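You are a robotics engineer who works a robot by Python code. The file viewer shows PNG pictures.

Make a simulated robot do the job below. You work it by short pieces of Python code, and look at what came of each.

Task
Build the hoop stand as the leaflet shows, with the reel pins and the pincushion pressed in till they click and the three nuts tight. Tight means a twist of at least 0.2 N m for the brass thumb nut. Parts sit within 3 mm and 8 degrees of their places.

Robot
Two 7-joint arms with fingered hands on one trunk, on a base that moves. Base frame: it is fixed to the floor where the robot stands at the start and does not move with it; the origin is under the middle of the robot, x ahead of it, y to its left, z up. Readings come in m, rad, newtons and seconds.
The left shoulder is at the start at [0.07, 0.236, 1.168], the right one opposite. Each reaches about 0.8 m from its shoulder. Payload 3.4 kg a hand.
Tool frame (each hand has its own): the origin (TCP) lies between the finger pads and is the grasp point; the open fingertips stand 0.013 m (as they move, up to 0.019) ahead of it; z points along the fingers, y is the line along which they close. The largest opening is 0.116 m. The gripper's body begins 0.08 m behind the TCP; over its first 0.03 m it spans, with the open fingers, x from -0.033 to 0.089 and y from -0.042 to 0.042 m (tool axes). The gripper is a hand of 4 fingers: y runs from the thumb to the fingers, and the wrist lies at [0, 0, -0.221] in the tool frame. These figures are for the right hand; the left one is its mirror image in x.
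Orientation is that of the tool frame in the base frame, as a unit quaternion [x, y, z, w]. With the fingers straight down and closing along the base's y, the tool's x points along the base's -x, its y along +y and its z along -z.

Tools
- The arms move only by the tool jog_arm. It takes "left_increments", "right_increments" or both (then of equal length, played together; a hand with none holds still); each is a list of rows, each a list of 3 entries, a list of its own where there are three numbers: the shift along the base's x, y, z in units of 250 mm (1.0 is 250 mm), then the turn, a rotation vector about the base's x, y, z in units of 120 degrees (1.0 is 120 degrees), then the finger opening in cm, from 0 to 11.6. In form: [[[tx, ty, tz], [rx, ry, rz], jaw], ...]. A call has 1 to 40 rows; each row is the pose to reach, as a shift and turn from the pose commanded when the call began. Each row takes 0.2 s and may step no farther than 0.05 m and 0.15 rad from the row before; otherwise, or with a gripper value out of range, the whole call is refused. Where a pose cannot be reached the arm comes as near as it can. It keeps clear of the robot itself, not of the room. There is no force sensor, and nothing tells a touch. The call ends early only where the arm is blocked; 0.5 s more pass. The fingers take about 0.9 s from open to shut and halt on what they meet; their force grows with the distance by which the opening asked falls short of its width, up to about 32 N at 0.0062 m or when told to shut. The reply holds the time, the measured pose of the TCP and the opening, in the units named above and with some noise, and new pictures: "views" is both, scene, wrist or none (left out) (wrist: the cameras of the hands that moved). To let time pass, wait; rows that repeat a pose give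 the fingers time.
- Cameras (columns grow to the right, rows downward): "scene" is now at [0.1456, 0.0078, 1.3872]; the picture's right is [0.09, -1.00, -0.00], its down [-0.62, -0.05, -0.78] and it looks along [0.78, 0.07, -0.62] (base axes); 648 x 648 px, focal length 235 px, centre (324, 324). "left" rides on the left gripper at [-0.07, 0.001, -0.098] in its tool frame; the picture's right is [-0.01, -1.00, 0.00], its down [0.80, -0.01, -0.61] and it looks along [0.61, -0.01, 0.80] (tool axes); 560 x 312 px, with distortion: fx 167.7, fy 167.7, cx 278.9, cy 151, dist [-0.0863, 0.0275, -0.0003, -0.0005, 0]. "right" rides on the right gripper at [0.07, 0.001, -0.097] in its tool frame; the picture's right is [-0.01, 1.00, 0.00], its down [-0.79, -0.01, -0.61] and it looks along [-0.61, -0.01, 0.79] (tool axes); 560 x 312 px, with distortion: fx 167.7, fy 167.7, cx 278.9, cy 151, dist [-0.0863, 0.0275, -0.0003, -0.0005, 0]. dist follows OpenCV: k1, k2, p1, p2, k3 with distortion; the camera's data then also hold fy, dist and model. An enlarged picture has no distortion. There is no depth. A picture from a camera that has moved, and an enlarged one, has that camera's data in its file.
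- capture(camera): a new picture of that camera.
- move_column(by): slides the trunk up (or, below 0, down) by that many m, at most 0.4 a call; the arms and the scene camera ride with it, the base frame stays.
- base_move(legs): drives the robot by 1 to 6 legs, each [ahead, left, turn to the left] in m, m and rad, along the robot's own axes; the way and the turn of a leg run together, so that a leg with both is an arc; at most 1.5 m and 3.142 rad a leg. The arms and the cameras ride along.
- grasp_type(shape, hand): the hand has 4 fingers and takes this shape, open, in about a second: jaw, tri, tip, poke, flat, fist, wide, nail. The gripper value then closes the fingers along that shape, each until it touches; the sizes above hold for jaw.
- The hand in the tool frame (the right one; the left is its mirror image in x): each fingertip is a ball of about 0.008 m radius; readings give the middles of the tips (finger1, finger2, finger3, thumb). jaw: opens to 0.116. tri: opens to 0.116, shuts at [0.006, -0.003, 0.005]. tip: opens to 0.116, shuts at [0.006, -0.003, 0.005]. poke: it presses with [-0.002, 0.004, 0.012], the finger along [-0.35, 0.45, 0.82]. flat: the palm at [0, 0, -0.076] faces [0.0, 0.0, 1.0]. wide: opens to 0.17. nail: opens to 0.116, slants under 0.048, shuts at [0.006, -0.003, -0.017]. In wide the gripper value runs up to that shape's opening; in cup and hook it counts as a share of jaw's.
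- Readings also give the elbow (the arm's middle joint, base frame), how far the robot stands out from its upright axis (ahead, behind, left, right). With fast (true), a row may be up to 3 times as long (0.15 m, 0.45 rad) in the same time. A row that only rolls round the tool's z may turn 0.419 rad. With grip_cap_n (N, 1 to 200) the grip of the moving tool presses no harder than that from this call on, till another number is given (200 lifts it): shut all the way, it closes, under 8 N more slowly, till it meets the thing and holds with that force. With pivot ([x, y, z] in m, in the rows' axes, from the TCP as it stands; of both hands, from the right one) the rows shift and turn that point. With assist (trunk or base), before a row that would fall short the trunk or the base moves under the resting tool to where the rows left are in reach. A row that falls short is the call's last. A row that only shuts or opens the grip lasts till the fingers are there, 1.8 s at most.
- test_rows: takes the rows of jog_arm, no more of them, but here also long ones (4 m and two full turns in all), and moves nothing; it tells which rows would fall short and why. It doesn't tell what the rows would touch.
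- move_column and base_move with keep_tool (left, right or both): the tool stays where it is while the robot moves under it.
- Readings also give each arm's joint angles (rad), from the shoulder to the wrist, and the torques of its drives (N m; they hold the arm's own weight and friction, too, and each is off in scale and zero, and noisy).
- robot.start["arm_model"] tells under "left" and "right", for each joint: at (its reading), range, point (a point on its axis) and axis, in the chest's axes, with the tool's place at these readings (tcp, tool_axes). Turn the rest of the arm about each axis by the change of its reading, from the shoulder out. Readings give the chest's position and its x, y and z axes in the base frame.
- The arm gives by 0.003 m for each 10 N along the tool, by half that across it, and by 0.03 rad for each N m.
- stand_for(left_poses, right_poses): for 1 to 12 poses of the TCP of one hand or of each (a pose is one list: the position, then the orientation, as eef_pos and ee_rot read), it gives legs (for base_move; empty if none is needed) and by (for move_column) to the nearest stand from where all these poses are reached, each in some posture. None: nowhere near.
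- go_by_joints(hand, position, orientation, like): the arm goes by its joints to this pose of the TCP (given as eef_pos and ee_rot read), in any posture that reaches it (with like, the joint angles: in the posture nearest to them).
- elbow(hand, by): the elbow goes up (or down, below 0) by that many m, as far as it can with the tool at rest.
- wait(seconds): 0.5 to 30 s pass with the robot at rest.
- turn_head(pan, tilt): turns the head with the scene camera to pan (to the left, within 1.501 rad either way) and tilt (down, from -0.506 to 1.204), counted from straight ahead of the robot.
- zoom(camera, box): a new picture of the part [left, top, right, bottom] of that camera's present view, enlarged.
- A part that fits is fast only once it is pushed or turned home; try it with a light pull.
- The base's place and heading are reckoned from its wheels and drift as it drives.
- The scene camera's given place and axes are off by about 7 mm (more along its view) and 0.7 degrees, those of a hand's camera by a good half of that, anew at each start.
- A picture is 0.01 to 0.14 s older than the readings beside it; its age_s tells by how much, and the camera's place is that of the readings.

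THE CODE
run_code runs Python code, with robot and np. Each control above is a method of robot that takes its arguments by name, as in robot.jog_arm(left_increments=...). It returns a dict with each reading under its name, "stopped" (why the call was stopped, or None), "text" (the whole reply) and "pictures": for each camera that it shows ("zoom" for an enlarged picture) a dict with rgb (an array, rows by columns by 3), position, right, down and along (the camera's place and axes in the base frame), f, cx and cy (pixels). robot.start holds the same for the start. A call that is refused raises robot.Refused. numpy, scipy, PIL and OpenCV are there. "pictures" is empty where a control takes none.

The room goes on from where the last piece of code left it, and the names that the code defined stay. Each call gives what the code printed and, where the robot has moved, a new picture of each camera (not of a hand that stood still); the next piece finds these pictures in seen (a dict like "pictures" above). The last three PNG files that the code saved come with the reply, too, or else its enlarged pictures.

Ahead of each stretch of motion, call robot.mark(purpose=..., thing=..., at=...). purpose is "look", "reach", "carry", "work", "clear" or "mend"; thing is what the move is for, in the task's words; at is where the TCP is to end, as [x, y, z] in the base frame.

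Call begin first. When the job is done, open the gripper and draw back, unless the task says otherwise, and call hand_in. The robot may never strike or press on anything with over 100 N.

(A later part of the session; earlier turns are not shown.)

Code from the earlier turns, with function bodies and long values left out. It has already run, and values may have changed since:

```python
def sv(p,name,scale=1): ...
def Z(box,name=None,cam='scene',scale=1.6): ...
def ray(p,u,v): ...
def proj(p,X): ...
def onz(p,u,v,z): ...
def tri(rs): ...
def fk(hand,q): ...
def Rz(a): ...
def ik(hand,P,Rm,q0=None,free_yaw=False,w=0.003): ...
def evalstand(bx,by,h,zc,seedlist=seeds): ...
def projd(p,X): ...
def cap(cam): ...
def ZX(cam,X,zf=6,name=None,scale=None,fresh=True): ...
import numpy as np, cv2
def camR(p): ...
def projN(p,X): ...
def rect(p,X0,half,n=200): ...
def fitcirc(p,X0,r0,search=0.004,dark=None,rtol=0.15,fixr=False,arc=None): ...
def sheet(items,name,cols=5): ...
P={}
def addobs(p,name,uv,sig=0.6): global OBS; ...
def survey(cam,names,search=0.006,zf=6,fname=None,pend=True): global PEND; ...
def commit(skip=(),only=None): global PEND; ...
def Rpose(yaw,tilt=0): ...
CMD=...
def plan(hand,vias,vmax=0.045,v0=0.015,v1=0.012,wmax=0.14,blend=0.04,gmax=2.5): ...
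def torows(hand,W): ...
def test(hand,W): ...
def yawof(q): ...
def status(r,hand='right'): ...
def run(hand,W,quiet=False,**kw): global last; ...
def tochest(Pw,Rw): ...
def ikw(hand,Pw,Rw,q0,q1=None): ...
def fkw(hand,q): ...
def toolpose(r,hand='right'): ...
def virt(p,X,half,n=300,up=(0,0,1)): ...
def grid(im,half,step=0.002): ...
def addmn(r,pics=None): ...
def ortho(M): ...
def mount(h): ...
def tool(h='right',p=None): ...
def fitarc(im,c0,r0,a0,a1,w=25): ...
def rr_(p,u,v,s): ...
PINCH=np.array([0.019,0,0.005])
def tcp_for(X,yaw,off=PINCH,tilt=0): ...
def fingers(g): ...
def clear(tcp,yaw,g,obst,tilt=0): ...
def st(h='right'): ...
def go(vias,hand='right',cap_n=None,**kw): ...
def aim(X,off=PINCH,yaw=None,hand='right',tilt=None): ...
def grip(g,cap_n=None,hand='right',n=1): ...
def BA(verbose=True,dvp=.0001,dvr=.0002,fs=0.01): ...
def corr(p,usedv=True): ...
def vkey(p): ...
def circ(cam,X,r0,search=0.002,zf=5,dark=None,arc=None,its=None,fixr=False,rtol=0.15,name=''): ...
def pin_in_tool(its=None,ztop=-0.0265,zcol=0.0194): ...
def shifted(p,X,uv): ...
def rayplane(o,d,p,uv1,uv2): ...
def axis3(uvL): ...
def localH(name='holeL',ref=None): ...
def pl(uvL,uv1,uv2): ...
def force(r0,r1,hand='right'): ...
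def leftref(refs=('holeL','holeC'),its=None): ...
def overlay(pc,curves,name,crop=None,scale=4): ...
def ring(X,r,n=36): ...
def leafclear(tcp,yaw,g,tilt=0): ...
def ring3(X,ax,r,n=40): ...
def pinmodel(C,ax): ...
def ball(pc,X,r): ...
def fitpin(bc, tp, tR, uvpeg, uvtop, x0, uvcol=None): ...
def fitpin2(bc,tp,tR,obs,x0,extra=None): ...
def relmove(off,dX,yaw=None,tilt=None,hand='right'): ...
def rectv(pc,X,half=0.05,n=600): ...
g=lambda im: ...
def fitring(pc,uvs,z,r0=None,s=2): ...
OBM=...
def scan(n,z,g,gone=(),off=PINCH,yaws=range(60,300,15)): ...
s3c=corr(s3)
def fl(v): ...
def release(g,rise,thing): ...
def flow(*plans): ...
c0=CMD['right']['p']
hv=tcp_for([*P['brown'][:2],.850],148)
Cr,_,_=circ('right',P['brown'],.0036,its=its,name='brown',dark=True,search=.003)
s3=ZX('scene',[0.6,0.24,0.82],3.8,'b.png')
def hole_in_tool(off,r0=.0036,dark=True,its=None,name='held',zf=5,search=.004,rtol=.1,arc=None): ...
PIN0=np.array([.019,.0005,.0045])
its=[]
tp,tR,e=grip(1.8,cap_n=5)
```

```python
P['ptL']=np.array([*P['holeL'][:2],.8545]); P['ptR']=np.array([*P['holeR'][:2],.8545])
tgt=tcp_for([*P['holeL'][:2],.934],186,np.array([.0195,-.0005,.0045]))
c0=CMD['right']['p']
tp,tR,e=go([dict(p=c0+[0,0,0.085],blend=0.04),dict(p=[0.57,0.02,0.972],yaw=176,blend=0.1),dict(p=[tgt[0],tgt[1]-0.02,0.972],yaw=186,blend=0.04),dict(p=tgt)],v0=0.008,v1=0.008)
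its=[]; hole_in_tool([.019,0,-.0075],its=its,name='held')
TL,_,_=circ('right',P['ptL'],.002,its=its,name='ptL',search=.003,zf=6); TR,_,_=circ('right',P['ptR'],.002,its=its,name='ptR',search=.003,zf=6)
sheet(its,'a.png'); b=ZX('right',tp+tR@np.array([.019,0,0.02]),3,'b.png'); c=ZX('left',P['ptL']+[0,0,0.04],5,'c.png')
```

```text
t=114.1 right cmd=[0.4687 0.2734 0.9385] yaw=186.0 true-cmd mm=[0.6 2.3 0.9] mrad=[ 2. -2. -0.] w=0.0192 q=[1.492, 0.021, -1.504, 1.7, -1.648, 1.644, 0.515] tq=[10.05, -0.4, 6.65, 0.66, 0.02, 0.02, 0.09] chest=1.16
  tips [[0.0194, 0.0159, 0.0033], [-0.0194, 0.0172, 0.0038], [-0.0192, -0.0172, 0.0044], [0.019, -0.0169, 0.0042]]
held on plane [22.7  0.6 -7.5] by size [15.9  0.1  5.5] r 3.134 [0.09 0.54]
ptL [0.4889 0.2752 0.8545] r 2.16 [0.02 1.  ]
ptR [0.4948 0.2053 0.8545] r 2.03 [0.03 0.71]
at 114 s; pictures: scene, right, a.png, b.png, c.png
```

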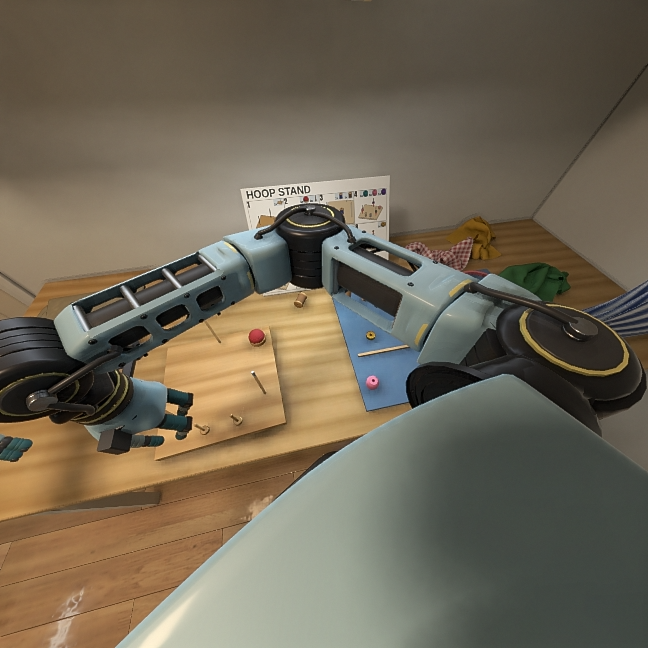

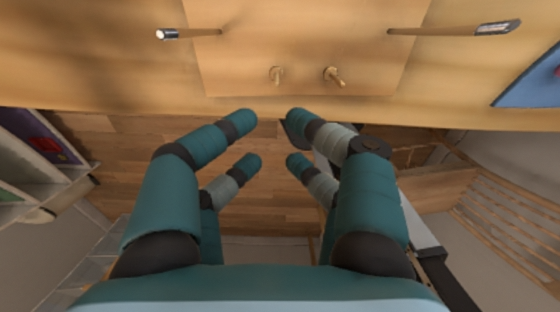

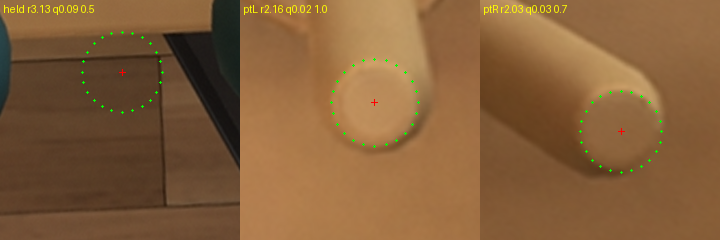

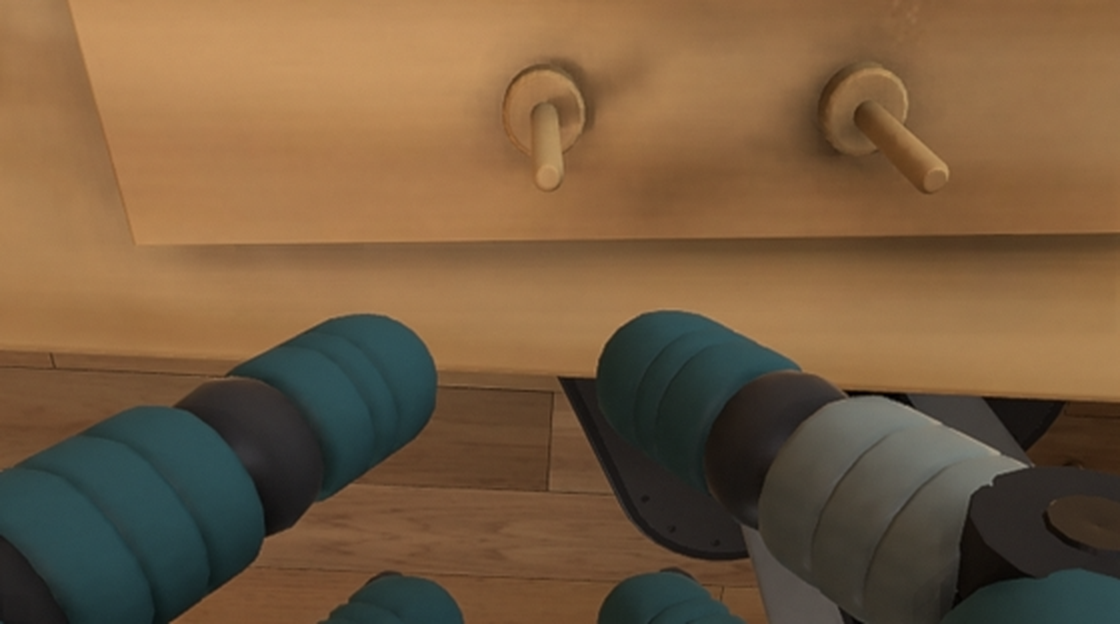

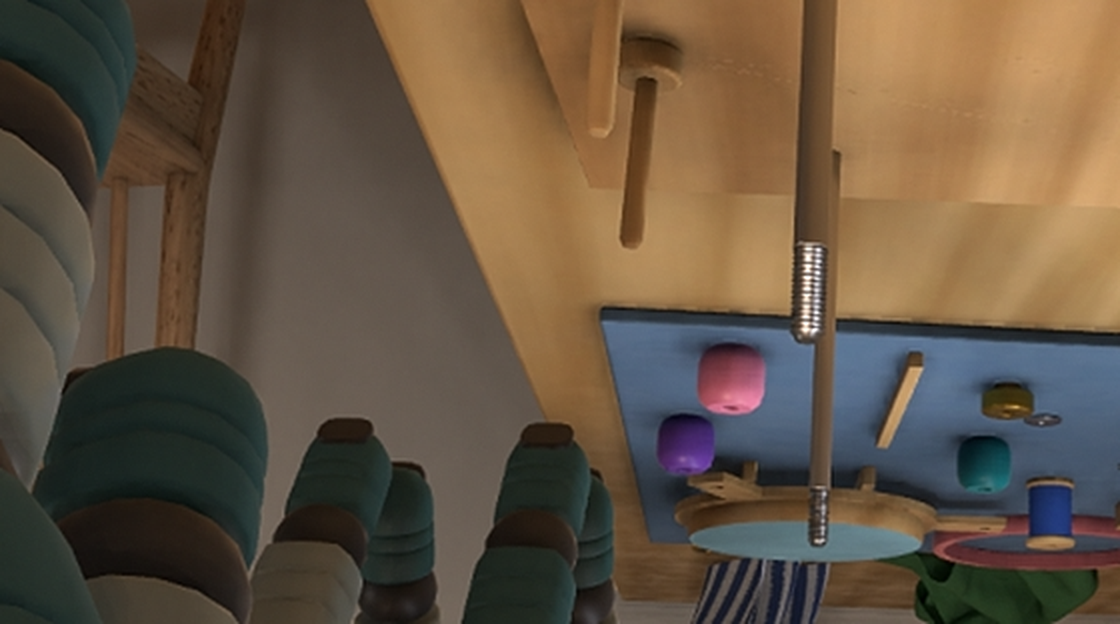

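```python
s3=Z([270,270,330,330],'a.png'); c=ZX('left',[0.85,0.02,0.80],6,'b.png'); c2=ZX('left',[0.72,-0.2,0.80],5,'c.png')
s3['cam']='scene'
```

```text
at 114 s; pictures: a.png, b.png, c.png
```

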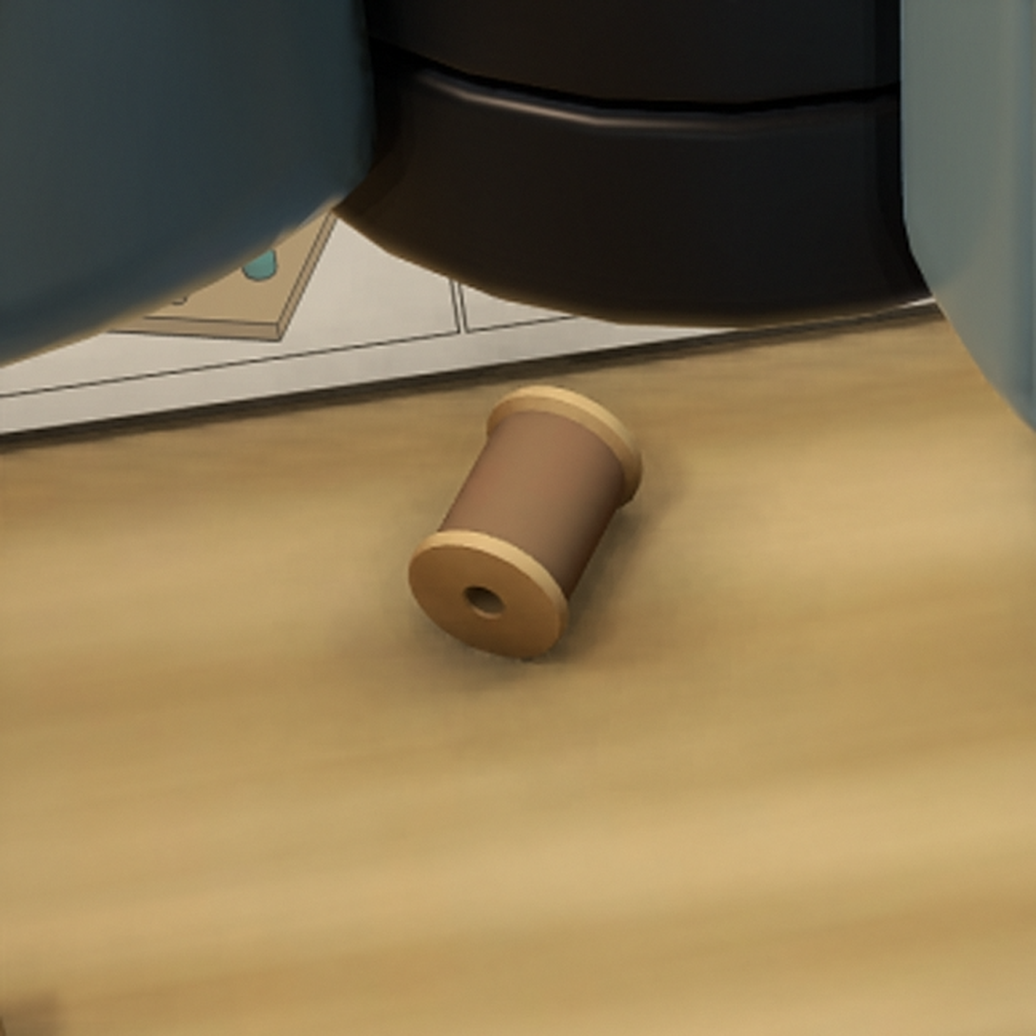

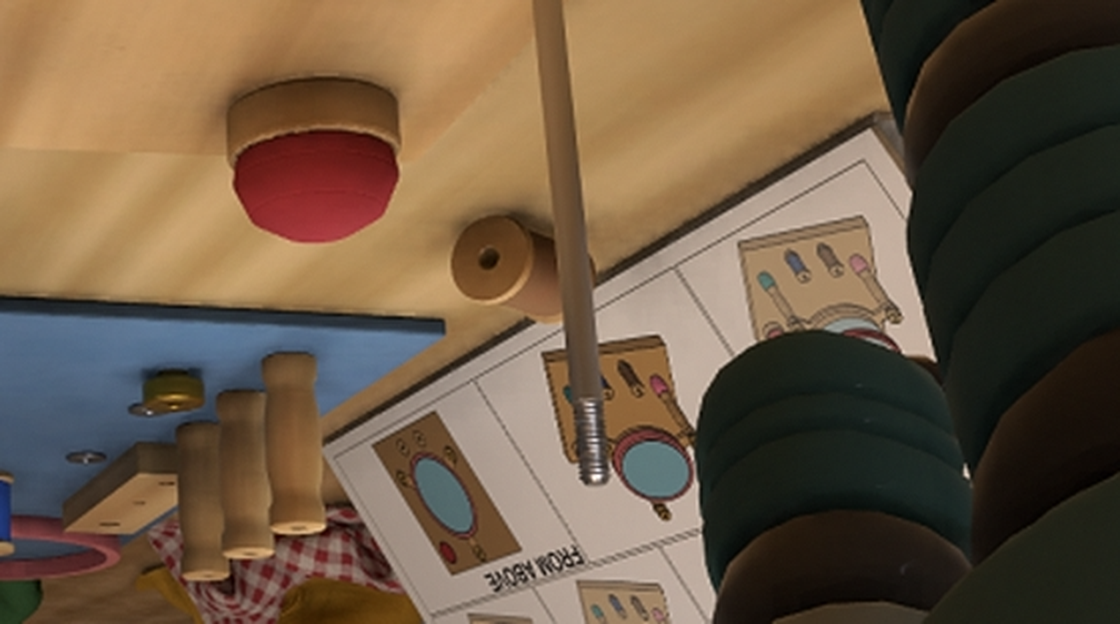

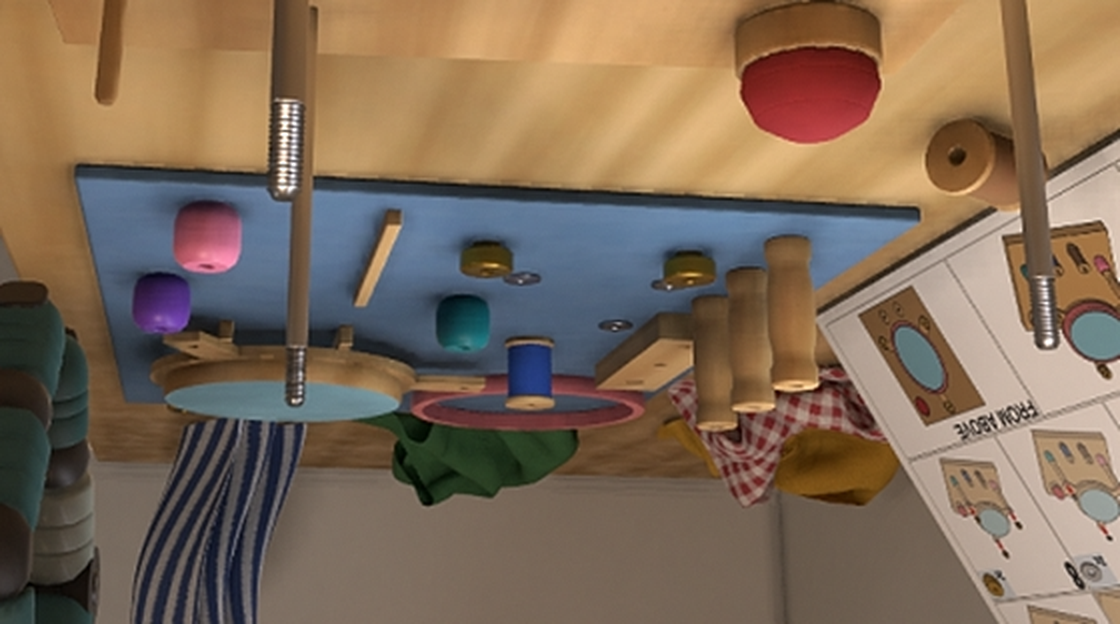

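```python
import inspect
s0=cap('scene'); sv(s0,'a.png',1.5)
s3=ZX('scene',[0.84,0.02,0.797],6,'b.png')
c=ZX('left',[0.84,0.02,0.797],6,'c.png')
print(s3['rgb'].shape,c['rgb'].shape)
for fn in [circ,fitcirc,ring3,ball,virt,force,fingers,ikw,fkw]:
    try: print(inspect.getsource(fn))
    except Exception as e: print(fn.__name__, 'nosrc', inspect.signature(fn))
```

```text
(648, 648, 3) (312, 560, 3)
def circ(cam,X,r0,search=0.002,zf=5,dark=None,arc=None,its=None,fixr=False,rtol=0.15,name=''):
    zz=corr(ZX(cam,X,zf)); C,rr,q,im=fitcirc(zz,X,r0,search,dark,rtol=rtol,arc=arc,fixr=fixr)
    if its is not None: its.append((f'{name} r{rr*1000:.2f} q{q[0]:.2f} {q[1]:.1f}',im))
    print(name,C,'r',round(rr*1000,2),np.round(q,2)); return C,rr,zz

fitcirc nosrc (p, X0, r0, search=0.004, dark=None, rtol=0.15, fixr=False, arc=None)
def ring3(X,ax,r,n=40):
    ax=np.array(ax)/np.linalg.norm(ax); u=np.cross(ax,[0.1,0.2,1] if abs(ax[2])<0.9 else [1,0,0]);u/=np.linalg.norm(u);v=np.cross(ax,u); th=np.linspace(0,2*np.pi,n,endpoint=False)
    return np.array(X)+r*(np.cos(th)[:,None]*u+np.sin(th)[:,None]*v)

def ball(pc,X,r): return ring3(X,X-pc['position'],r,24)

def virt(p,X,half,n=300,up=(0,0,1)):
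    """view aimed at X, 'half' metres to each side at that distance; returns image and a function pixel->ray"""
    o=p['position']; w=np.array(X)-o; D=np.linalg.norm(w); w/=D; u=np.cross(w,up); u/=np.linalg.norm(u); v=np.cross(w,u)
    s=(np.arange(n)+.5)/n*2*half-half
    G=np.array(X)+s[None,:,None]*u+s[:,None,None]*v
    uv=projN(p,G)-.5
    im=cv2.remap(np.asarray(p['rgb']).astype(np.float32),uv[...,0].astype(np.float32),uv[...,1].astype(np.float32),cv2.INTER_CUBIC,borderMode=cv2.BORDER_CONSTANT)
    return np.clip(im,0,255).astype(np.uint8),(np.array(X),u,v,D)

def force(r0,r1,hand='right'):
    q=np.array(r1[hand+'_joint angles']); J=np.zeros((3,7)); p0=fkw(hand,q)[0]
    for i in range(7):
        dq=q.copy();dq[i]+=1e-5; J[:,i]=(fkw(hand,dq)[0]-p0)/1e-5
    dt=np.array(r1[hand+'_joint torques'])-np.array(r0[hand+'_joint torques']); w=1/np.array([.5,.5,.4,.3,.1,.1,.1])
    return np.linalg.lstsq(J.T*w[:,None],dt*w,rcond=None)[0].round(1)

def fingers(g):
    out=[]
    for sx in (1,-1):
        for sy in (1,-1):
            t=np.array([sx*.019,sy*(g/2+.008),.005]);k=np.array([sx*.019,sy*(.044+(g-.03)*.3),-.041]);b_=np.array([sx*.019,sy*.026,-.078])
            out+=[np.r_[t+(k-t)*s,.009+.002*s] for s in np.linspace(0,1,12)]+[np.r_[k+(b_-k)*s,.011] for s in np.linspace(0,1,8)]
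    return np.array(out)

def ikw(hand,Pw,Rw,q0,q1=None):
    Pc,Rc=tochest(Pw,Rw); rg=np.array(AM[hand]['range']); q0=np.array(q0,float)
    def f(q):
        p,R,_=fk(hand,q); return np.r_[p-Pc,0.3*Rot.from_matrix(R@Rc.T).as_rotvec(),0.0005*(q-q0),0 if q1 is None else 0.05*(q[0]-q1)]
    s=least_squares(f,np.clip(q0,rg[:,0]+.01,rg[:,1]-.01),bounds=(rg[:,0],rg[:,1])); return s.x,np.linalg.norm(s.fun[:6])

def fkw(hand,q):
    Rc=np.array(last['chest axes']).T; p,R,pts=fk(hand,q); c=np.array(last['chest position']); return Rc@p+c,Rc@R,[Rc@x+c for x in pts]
at 114 s; pictures: a.png, b.png, c.png
```

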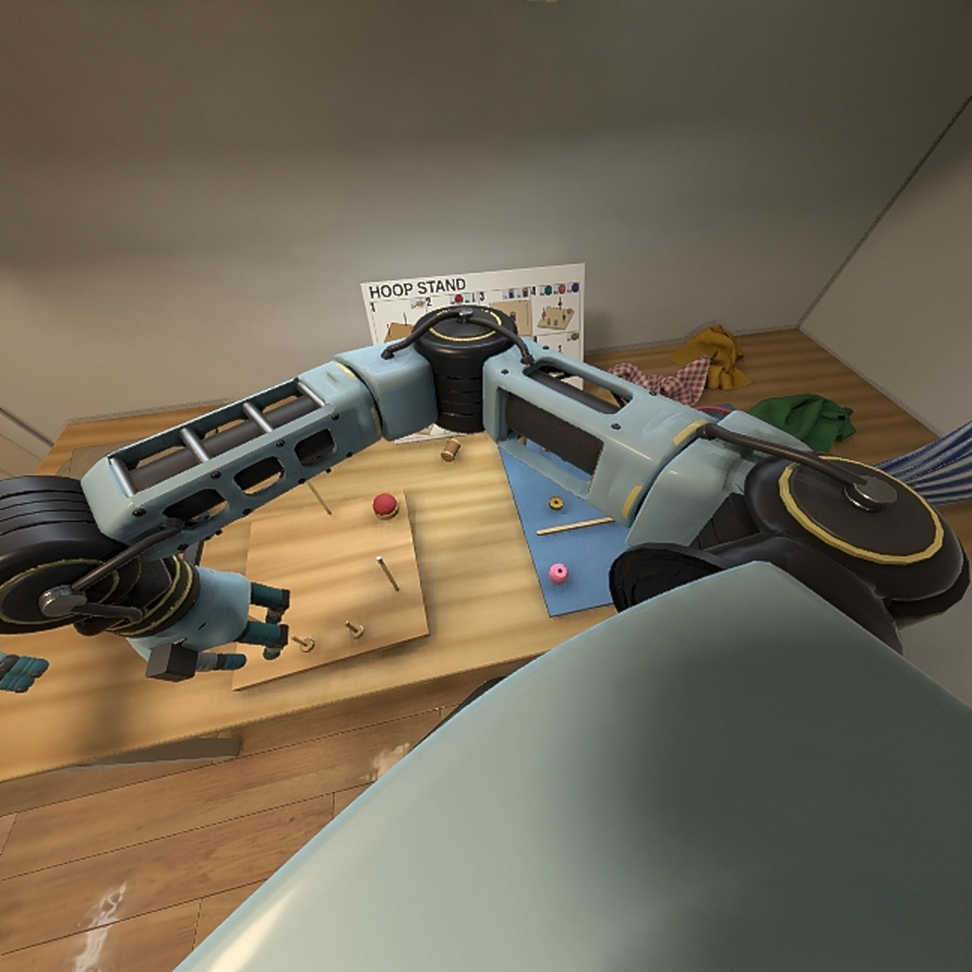

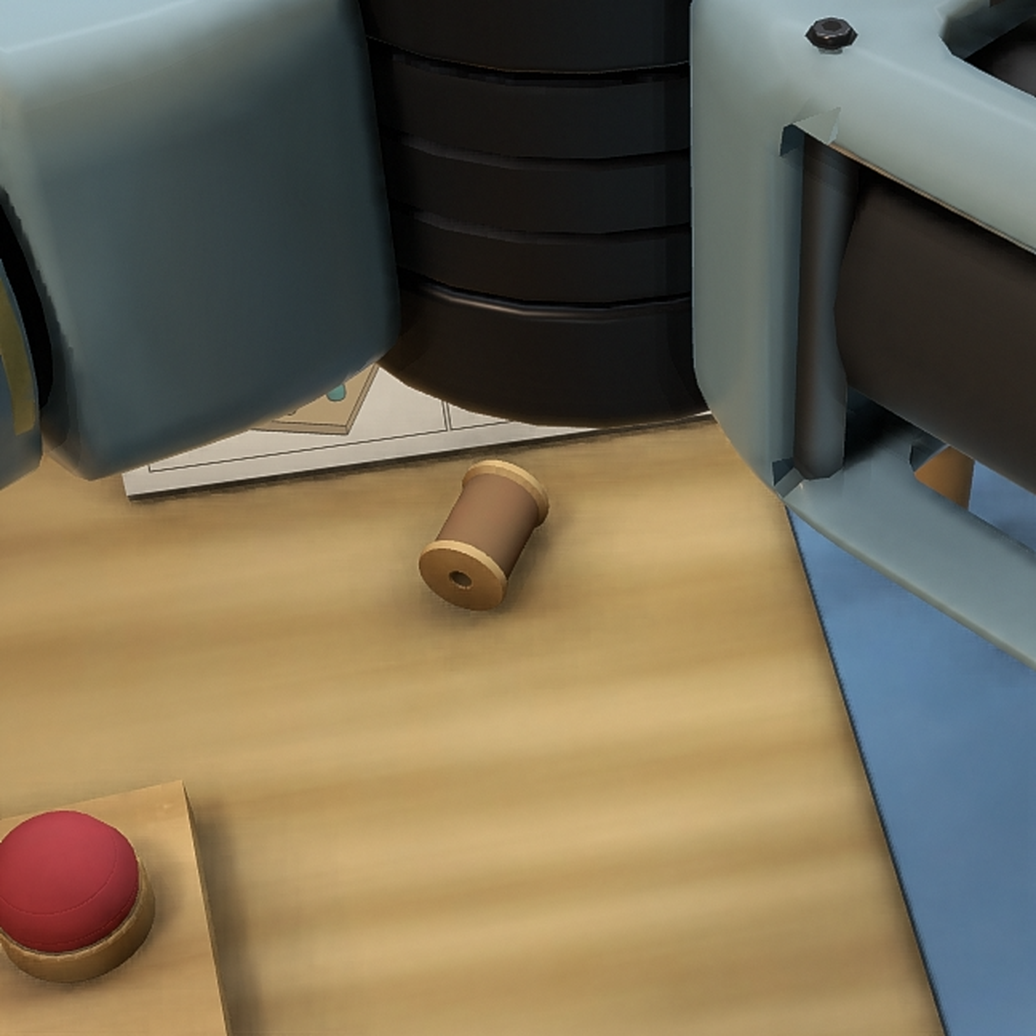

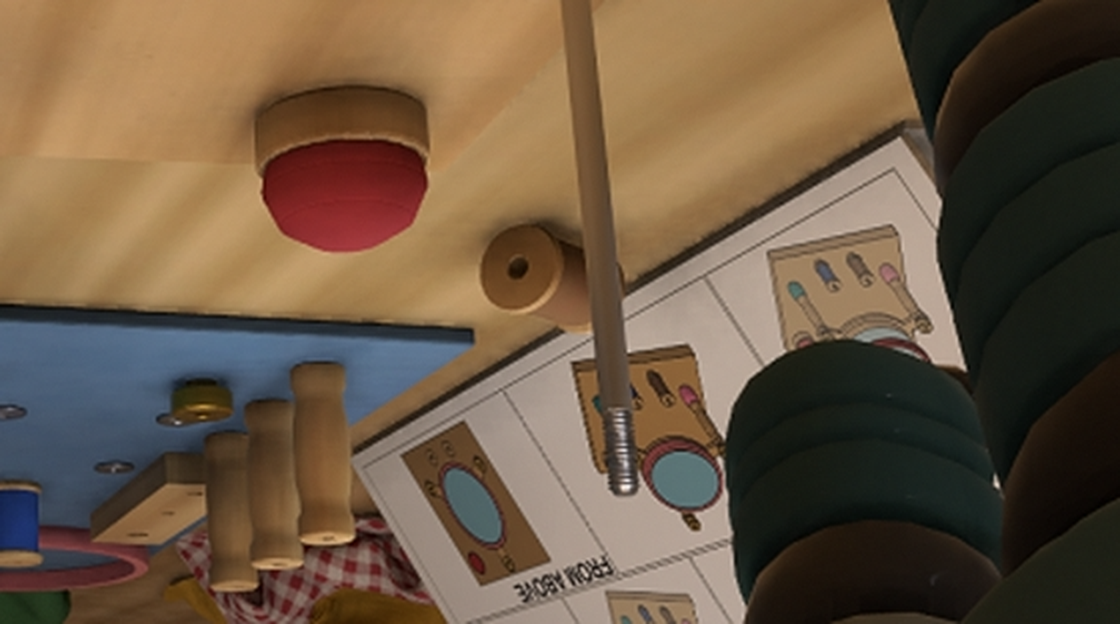

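```python
sc=corr(s3); cc=corr(c)
N,res=tri([ray(sc,460/1.6,578/1.6),ray(cc,517/2,267/2)]); print(N,res)
print(onz(sc,460/1.6,578/1.6,0.7987),onz(cc,517/2,267/2,0.7987))
N0=onz(sc,460/1.6,578/1.6,0.7987)
def reelcurves(N,az,L=0.04,R=0.0157):
    ax=np.array([np.cos(np.radians(az)),np.sin(np.radians(az)),0])
    return [ring3(N,ax,R,60),ring3(N+ax*L,ax,R,60),ring3(N,ax,0.0037,16)]
overlay(sc,reelcurves(N0,-35),'a.png',90,5)
overlay(cc,reelcurves(N0,-35),'b.png',90,5)
print(onz(sc,130/1.6,497/1.6,0.783),onz(sc,705/1.6,417/1.6,0.783))
```

```text
[0.8122 0.0432 0.794 ] [0.0017788583461331884, 0.001778858346133104]
[0.8105 0.0435 0.7987] [0.8023 0.0587 0.7987]
[0.8776 0.1493 0.783 ] [ 0.8822 -0.0469  0.783 ]
at 114 s; pictures: a.png, b.png
```

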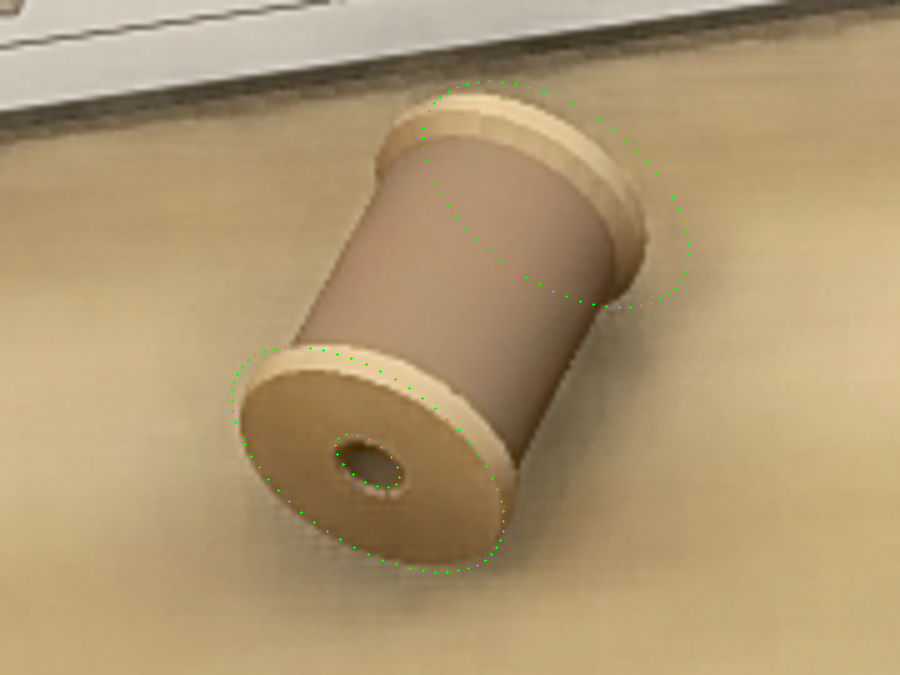

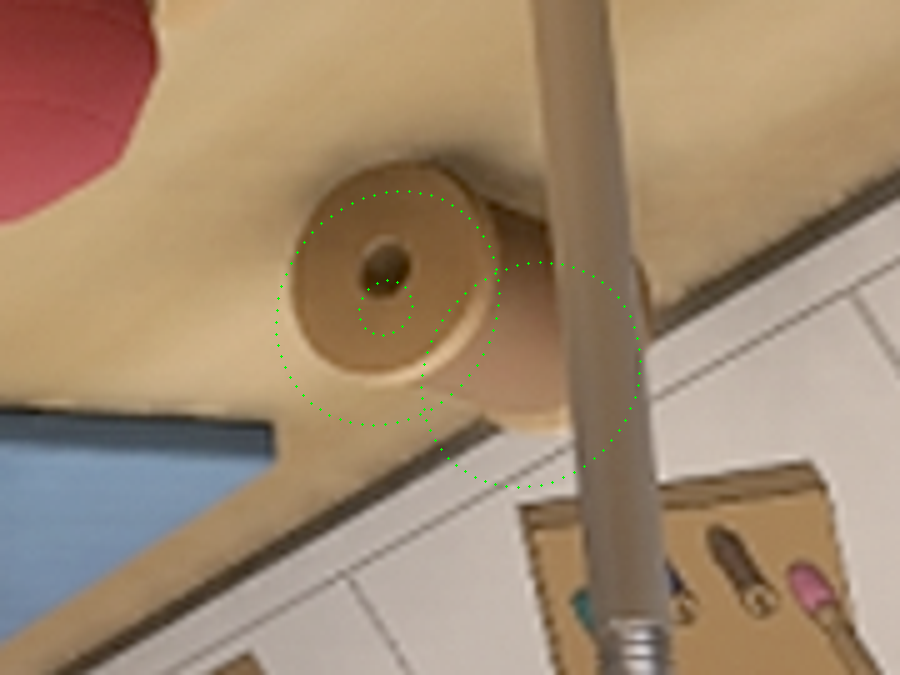

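```python
N0=onz(sc,460.3/1.6,578.5/1.6,0.798)
print(N0)
its=[]
for k,az in enumerate((-24,-27,-30)):
    overlay(sc,reelcurves(N0,az,0.04,0.015),'abc'[k]+'.png',70,5)
```

```text
[0.8109 0.0434 0.798 ]
at 114 s; pictures: a.png, b.png, c.png
```

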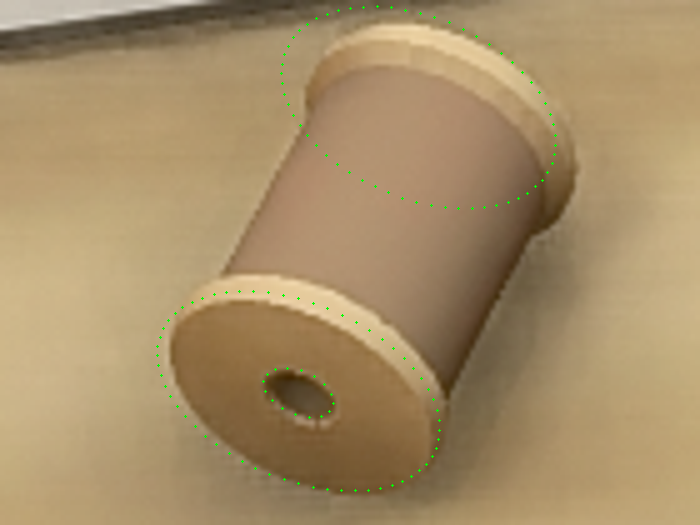

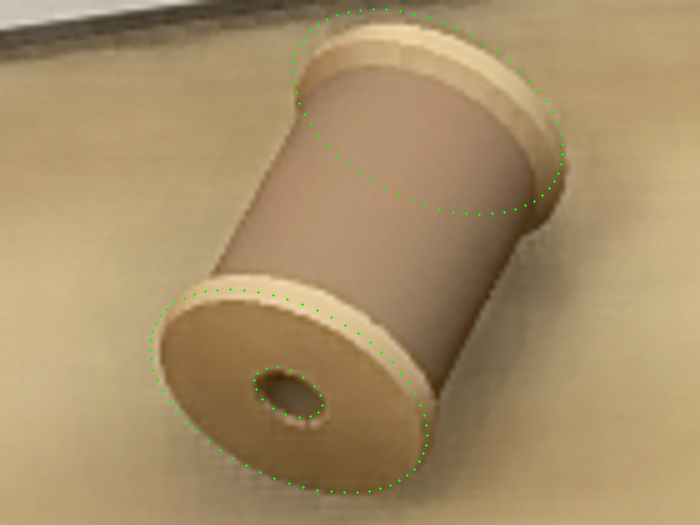

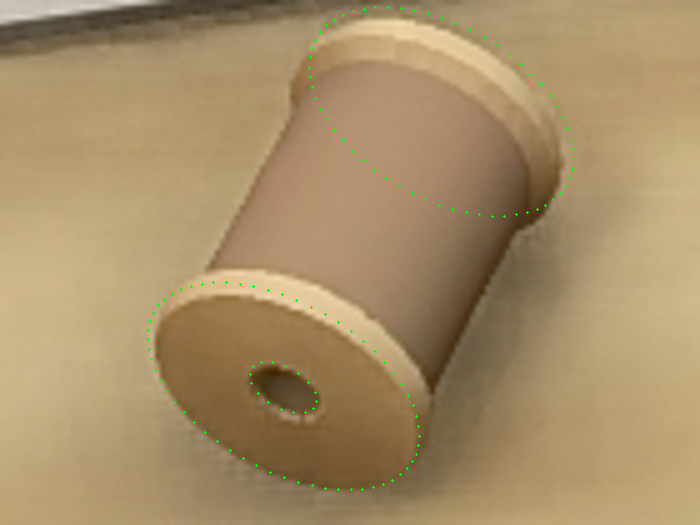

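```python
azb=-28; axb=np.array([np.cos(np.radians(azb)),np.sin(np.radians(azb)),0]); Nb=N0.copy()
LOWP=np.array([-0.019,0,0.005])
Rg=Rpose(180+azb,30); print(Rg.round(3))
Tg=np.r_[(Nb+0.004*axb)[:2],0.7925]-Rg@LOWP; print(Tg)
pre=Tg-Rg[:,2]*0.035+np.array([0,0,0.005]); print(pre)
vias=[dict(p=[0.50,0.22,0.98],g=3),dict(p=[0.66,0.07,0.97],yaw=168,tilt=12,g=4.5,blend=0.08),dict(p=pre+np.array([-0.025,0.013,0.04]),yaw=152,tilt=30,g=5.0,blend=0.03),dict(p=pre)]
W=plan('right',vias); print(len(W)); print(W.round(3))
test('right',W)
ob={'rodL':(0.528,0.345,0.003,0.92),'rodR':(0.55,0.147,0.003,0.92),'rodF':(0.7106,0.2644,0.003,0.92),'cush':(0.7015,0.163,0.022,0.836)}
print([min(clear(w[:3],w[3],w[5]/100,ob,w[4]).values()) for w in W])
```

```text
[[ 0.765 -0.469  0.441]
 [-0.407 -0.883 -0.235]
 [ 0.5    0.    -0.866]]
[0.8268 0.035  0.8063]
[0.8113 0.0432 0.8416]
14
[[  0.477   0.26    0.949 186.      0.      2.105]
 [  0.489   0.24    0.964 185.943   0.038   2.553]
 [  0.51    0.212   0.977 184.638   0.908   3.037]
 [  0.541   0.182   0.977 181.432   3.046   3.381]
 [  0.572   0.153   0.976 177.901   5.399   3.675]
 [  0.603   0.123   0.974 174.369   7.755   3.969]
 [  0.637   0.096   0.968 170.547  10.624   4.251]
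 [  0.673   0.077   0.955 166.277  14.437   4.497]
 [  0.709   0.065   0.935 161.793  19.022   4.69 ]
 [  0.743   0.061   0.912 157.458  23.859   4.829]
 [  0.772   0.058   0.891 153.897  27.866   4.941]
 [  0.792   0.053   0.871 152.188  29.788   4.994]
 [  0.804   0.047   0.854 152.     30.      5.   ]
 [  0.811   0.043   0.842 152.     30.      5.   ]]
every row is in reach
right fingertips at the last pose, as now bent (base frame): [[0.82, 0.021, 0.848], [0.791, 0.035, 0.829], [0.807, 0.065, 0.829], [0.836, 0.05, 0.848]]
[65.0, 81.2, 59.3, 45.8, 42.7, 49.1, 74.3, 108.7, 88.3, 75.4, 79.1, 83.6, 85.3, 87.4]
at 114 s; pictures: scene
```

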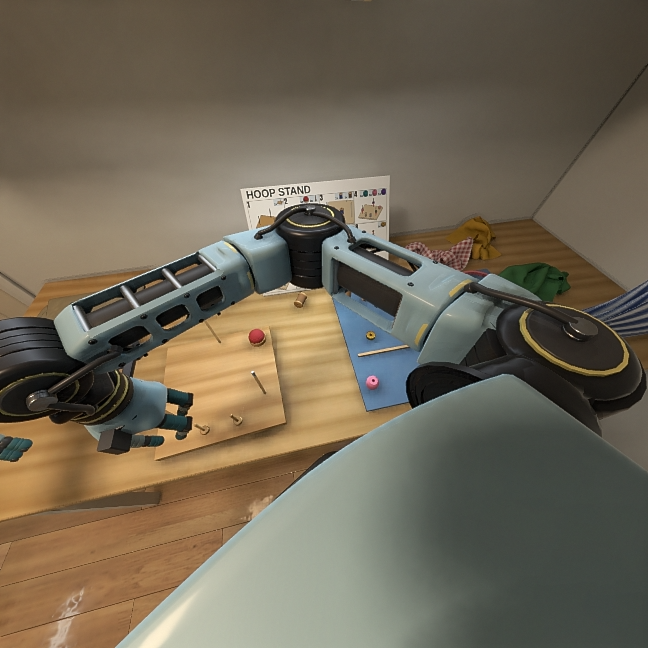

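```python
robot.mark(purpose="mend",thing="brown reel",at=Tg.round(4).tolist())
run('right',W,quiet=True); tp,tR,e=st()
zr=corr(ZX('right',Nb+0.019*axb,2.5,'a.png'))
overlay(zr,reelcurves(Nb,azb,0.039,0.015),'b.png',130,4)
```

```text
t=118.3 right cmd=[0.8113 0.0432 0.8416] yaw=152.0 true-cmd mm=[2.1 0.5 0.9] mrad=[-1.  2. -1.] w=0.0494 q=[1.36, 0.792, -1.688, 1.728, -2.243, 1.557, 0.464] tq=[11.77, -0.16, 6.63, 0.44, -0.3, 0.26, 0.04] chest=1.1607
  tips [[0.0188, 0.032, 0.0047], [-0.0187, 0.0331, 0.0044], [-0.0187, -0.0337, 0.0041], [0.0189, -0.0324, 0.0046]]
at 118 s; pictures: scene, right, a.png, b.png
```

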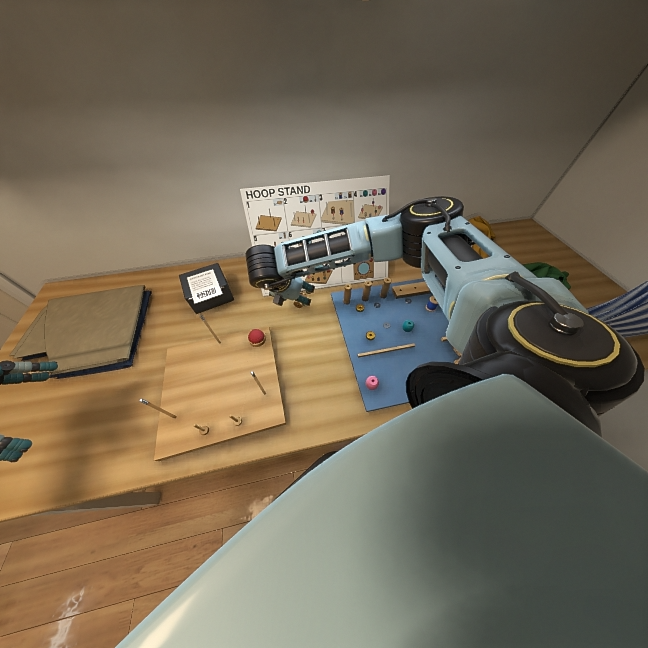

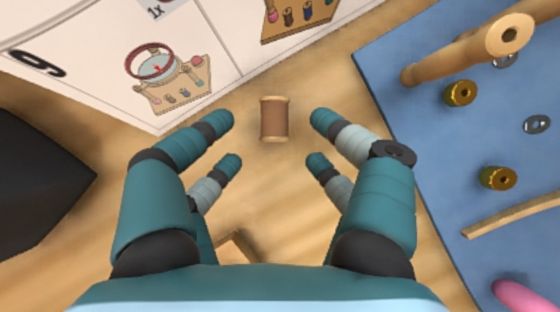

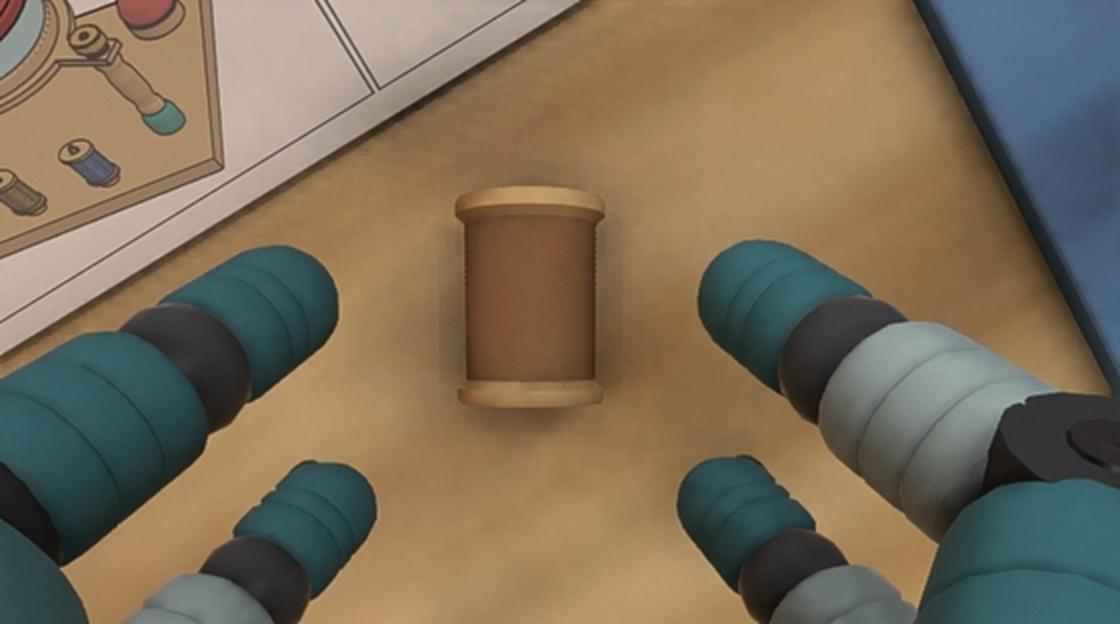

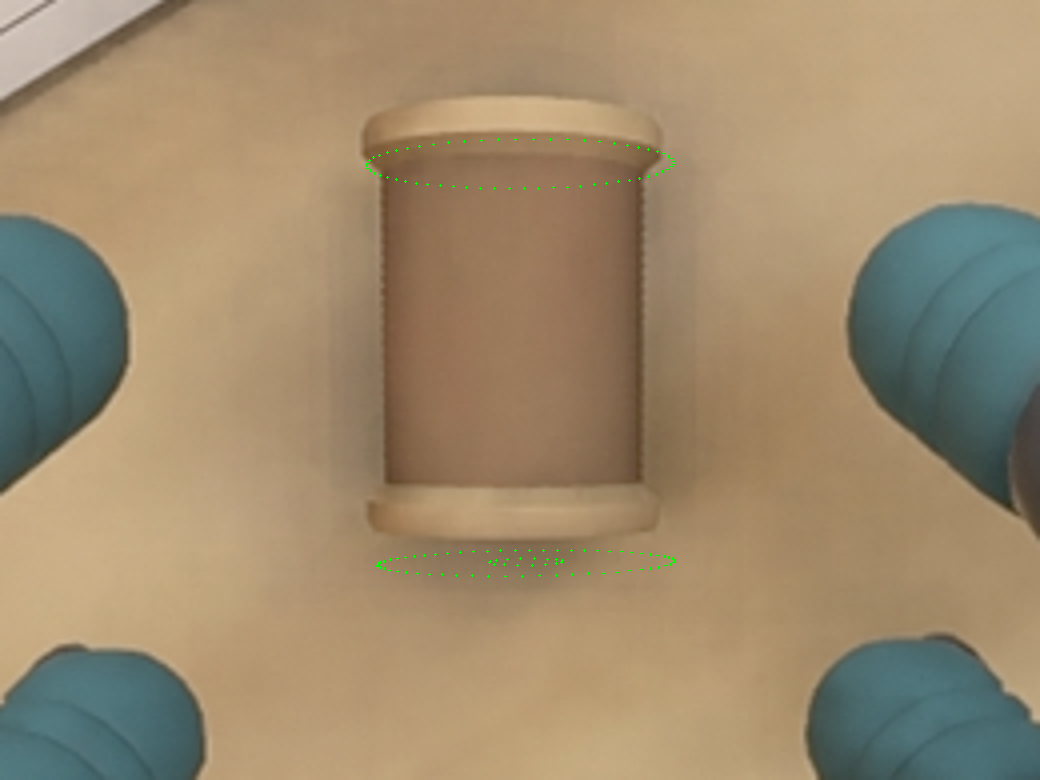

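```python
cv=np.concatenate(reelcurves(Nb,azb,0.039,0.015)); uv0=projN(zr,cv.mean(0)); box=[int(uv0[0]-130),int(uv0[1]-97.5)]
o2=lambda u,v:(box[0]+u/4,box[1]+v/4)
X,res=tri([ray(sc,460.3/1.6,578.5/1.6),ray(zr,*o2(513,528))]); print('near face',X,res)
for z in (0.798,0.795):
    a,b=onz(zr,*o2(368,515),z),onz(zr,*o2(659,515),z); a2,b2=onz(zr,*o2(362,137),z),onz(zr,*o2(662,137),z); a3,b3=onz(zr,*o2(384,330),z),onz(zr,*o2(641,330),z)
    print(z,(a+b)/2,np.linalg.norm(a-b),(a2+b2)/2,np.linalg.norm(a2-b2),np.linalg.norm(a3-b3),np.linalg.norm((a+b-a2-b2)/2), np.degrees(np.arctan2(*((a2+b2-a-b)[[1,0]]))))
zl=corr(ZX('right',[0.8776,0.1493,0.783],5,'a.png'))
zm=corr(ZX('right',[0.875,-0.06,0.786],5,'b.png'))
zs=corr(ZX('scene',[0.875,-0.06,0.786],6,'c.png'))
```

```text
near face [0.8144 0.0433 0.7939] [0.00016425040543598614, 0.0001642504054360163]
0.798 [0.8157 0.0422 0.798 ] 0.02936231414834169 [0.8482 0.0245 0.798 ] 0.029412060278791608 0.02556645931890239 0.0370401361081097 -28.653863873931233
0.795 [0.8155 0.0424 0.795 ] 0.02991081569973951 [0.8487 0.0243 0.795 ] 0.029961491110817317 0.026044052553867467 0.03773206290981357 -28.653863873931225
at 118 s; pictures: a.png, b.png, c.png
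```

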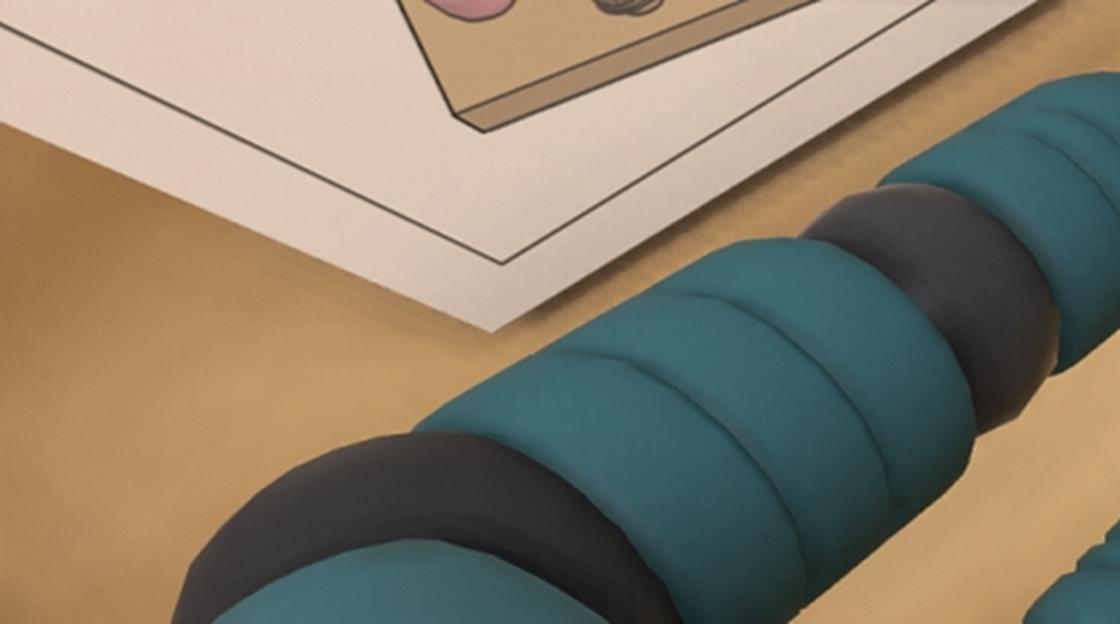

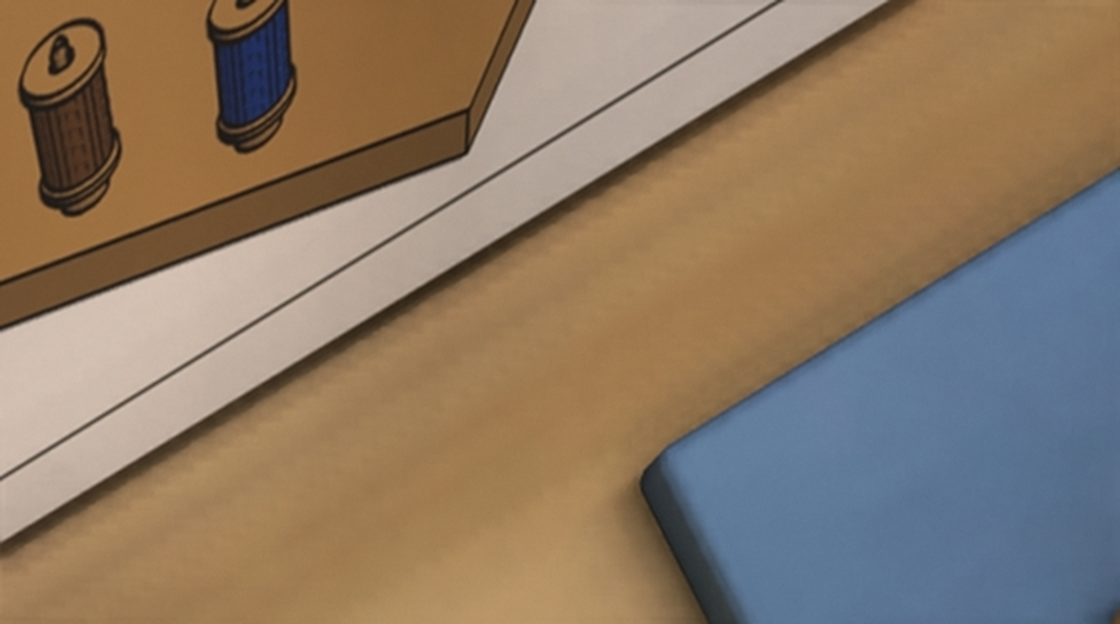

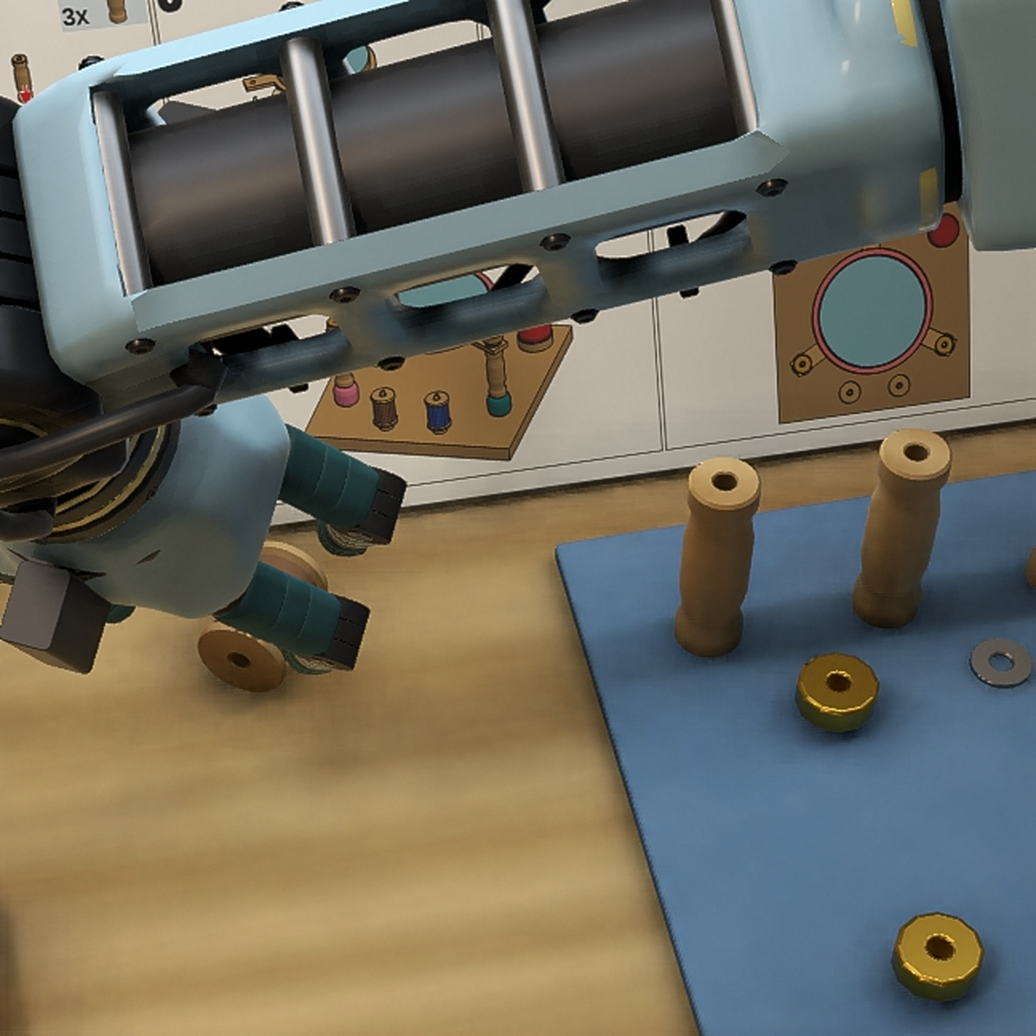

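```python
print('mat corner',tri([ray(zs,558/1.6,549/1.6),ray(zm,668/2,447/2)]))
print('leaf corner',tri([ray(sc,130/1.6,496/1.6),ray(zl,494/2,331/2)]))
Mc=tri([ray(zs,558/1.6,549/1.6),ray(zm,668/2,447/2)])[0]
for dz in (0.004,0.006,0.008,0.010): print(dz,projN(zm,Mc-[0,0,dz])*2)
print(P)
```

```text
mat corner (array([ 0.8539, -0.0684,  0.7852]), [0.0013626855092617378, 0.0013626855092616498])
leaf corner (array([0.8775, 0.1496, 0.7844]), [0.0007670738705308623, 0.0007670738705308622])
0.004 [642.8514 476.48  ]
0.006 [635.0422 484.584 ]
0.008 [627.4145 492.4996]
0.01 [619.962  500.2334]
{'sp1': array([ 0.8045, -0.108 ,  0.8579]), 'sp2': array([ 0.8069, -0.1679,  0.8579]), 'sp3': array([ 0.8092, -0.2279,  0.8579]), 'nutA': array([ 0.6699, -0.1494,  0.8042]), 'nutB': array([ 0.7691, -0.1447,  0.8077]), 'wA': array([ 0.6978, -0.2032,  0.7903]), 'wB': array([ 0.7759, -0.198 ,  0.7904]), 'wC': array([ 0.776 , -0.2991,  0.7903]), 'teal': array([ 0.6772, -0.2564,  0.816 ]), 'brown': array([ 0.7357, -0.2953,  0.828 ]), 'blue': array([ 0.738 , -0.3551,  0.8282]), 'pin1': array([ 0.8114, -0.2826,  0.8594]), 'pin2': array([ 0.8134, -0.3327,  0.8594]), 'holeL': array([0.488 , 0.276 , 0.7999]), 'holeR': array([0.4954, 0.2063, 0.7999]), 'holeC': array([0.7015, 0.163 , 0.7999]), 'tipL': array([0.5284, 0.3454, 0.9201]), 'tipR': array([0.5497, 0.147 , 0.9201]), 'tipF': array([0.7106, 0.2644, 0.9201]), 'pink': array([ 0.5318, -0.1093,  0.8161]), 'purple': array([ 0.5145, -0.2439,  0.8161]), 'pin1b': array([ 0.8123, -0.2834,  0.815 ]), 'pin2b': array([ 0.8144, -0.3331,  0.8151]), 'hc1': array([ 0.7921, -0.2632,  0.8046]), 'hc2': array([ 0.8311, -0.2622,  0.8049]), 'ftop': array([ 0.8665, -0.0373,  0.7819]), 'fpeg': array([ 0.8248, -0.0861,  0.801 ]), 'fcol': array([ 0.8352, -0.0742,  0.7963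]), 'ptL': array([0.488 , 0.276 , 0.8545]), 'ptR': array([0.4954, 0.2063, 0.8545])}
at 118 s; pictures: none, as the robot has not moved
```

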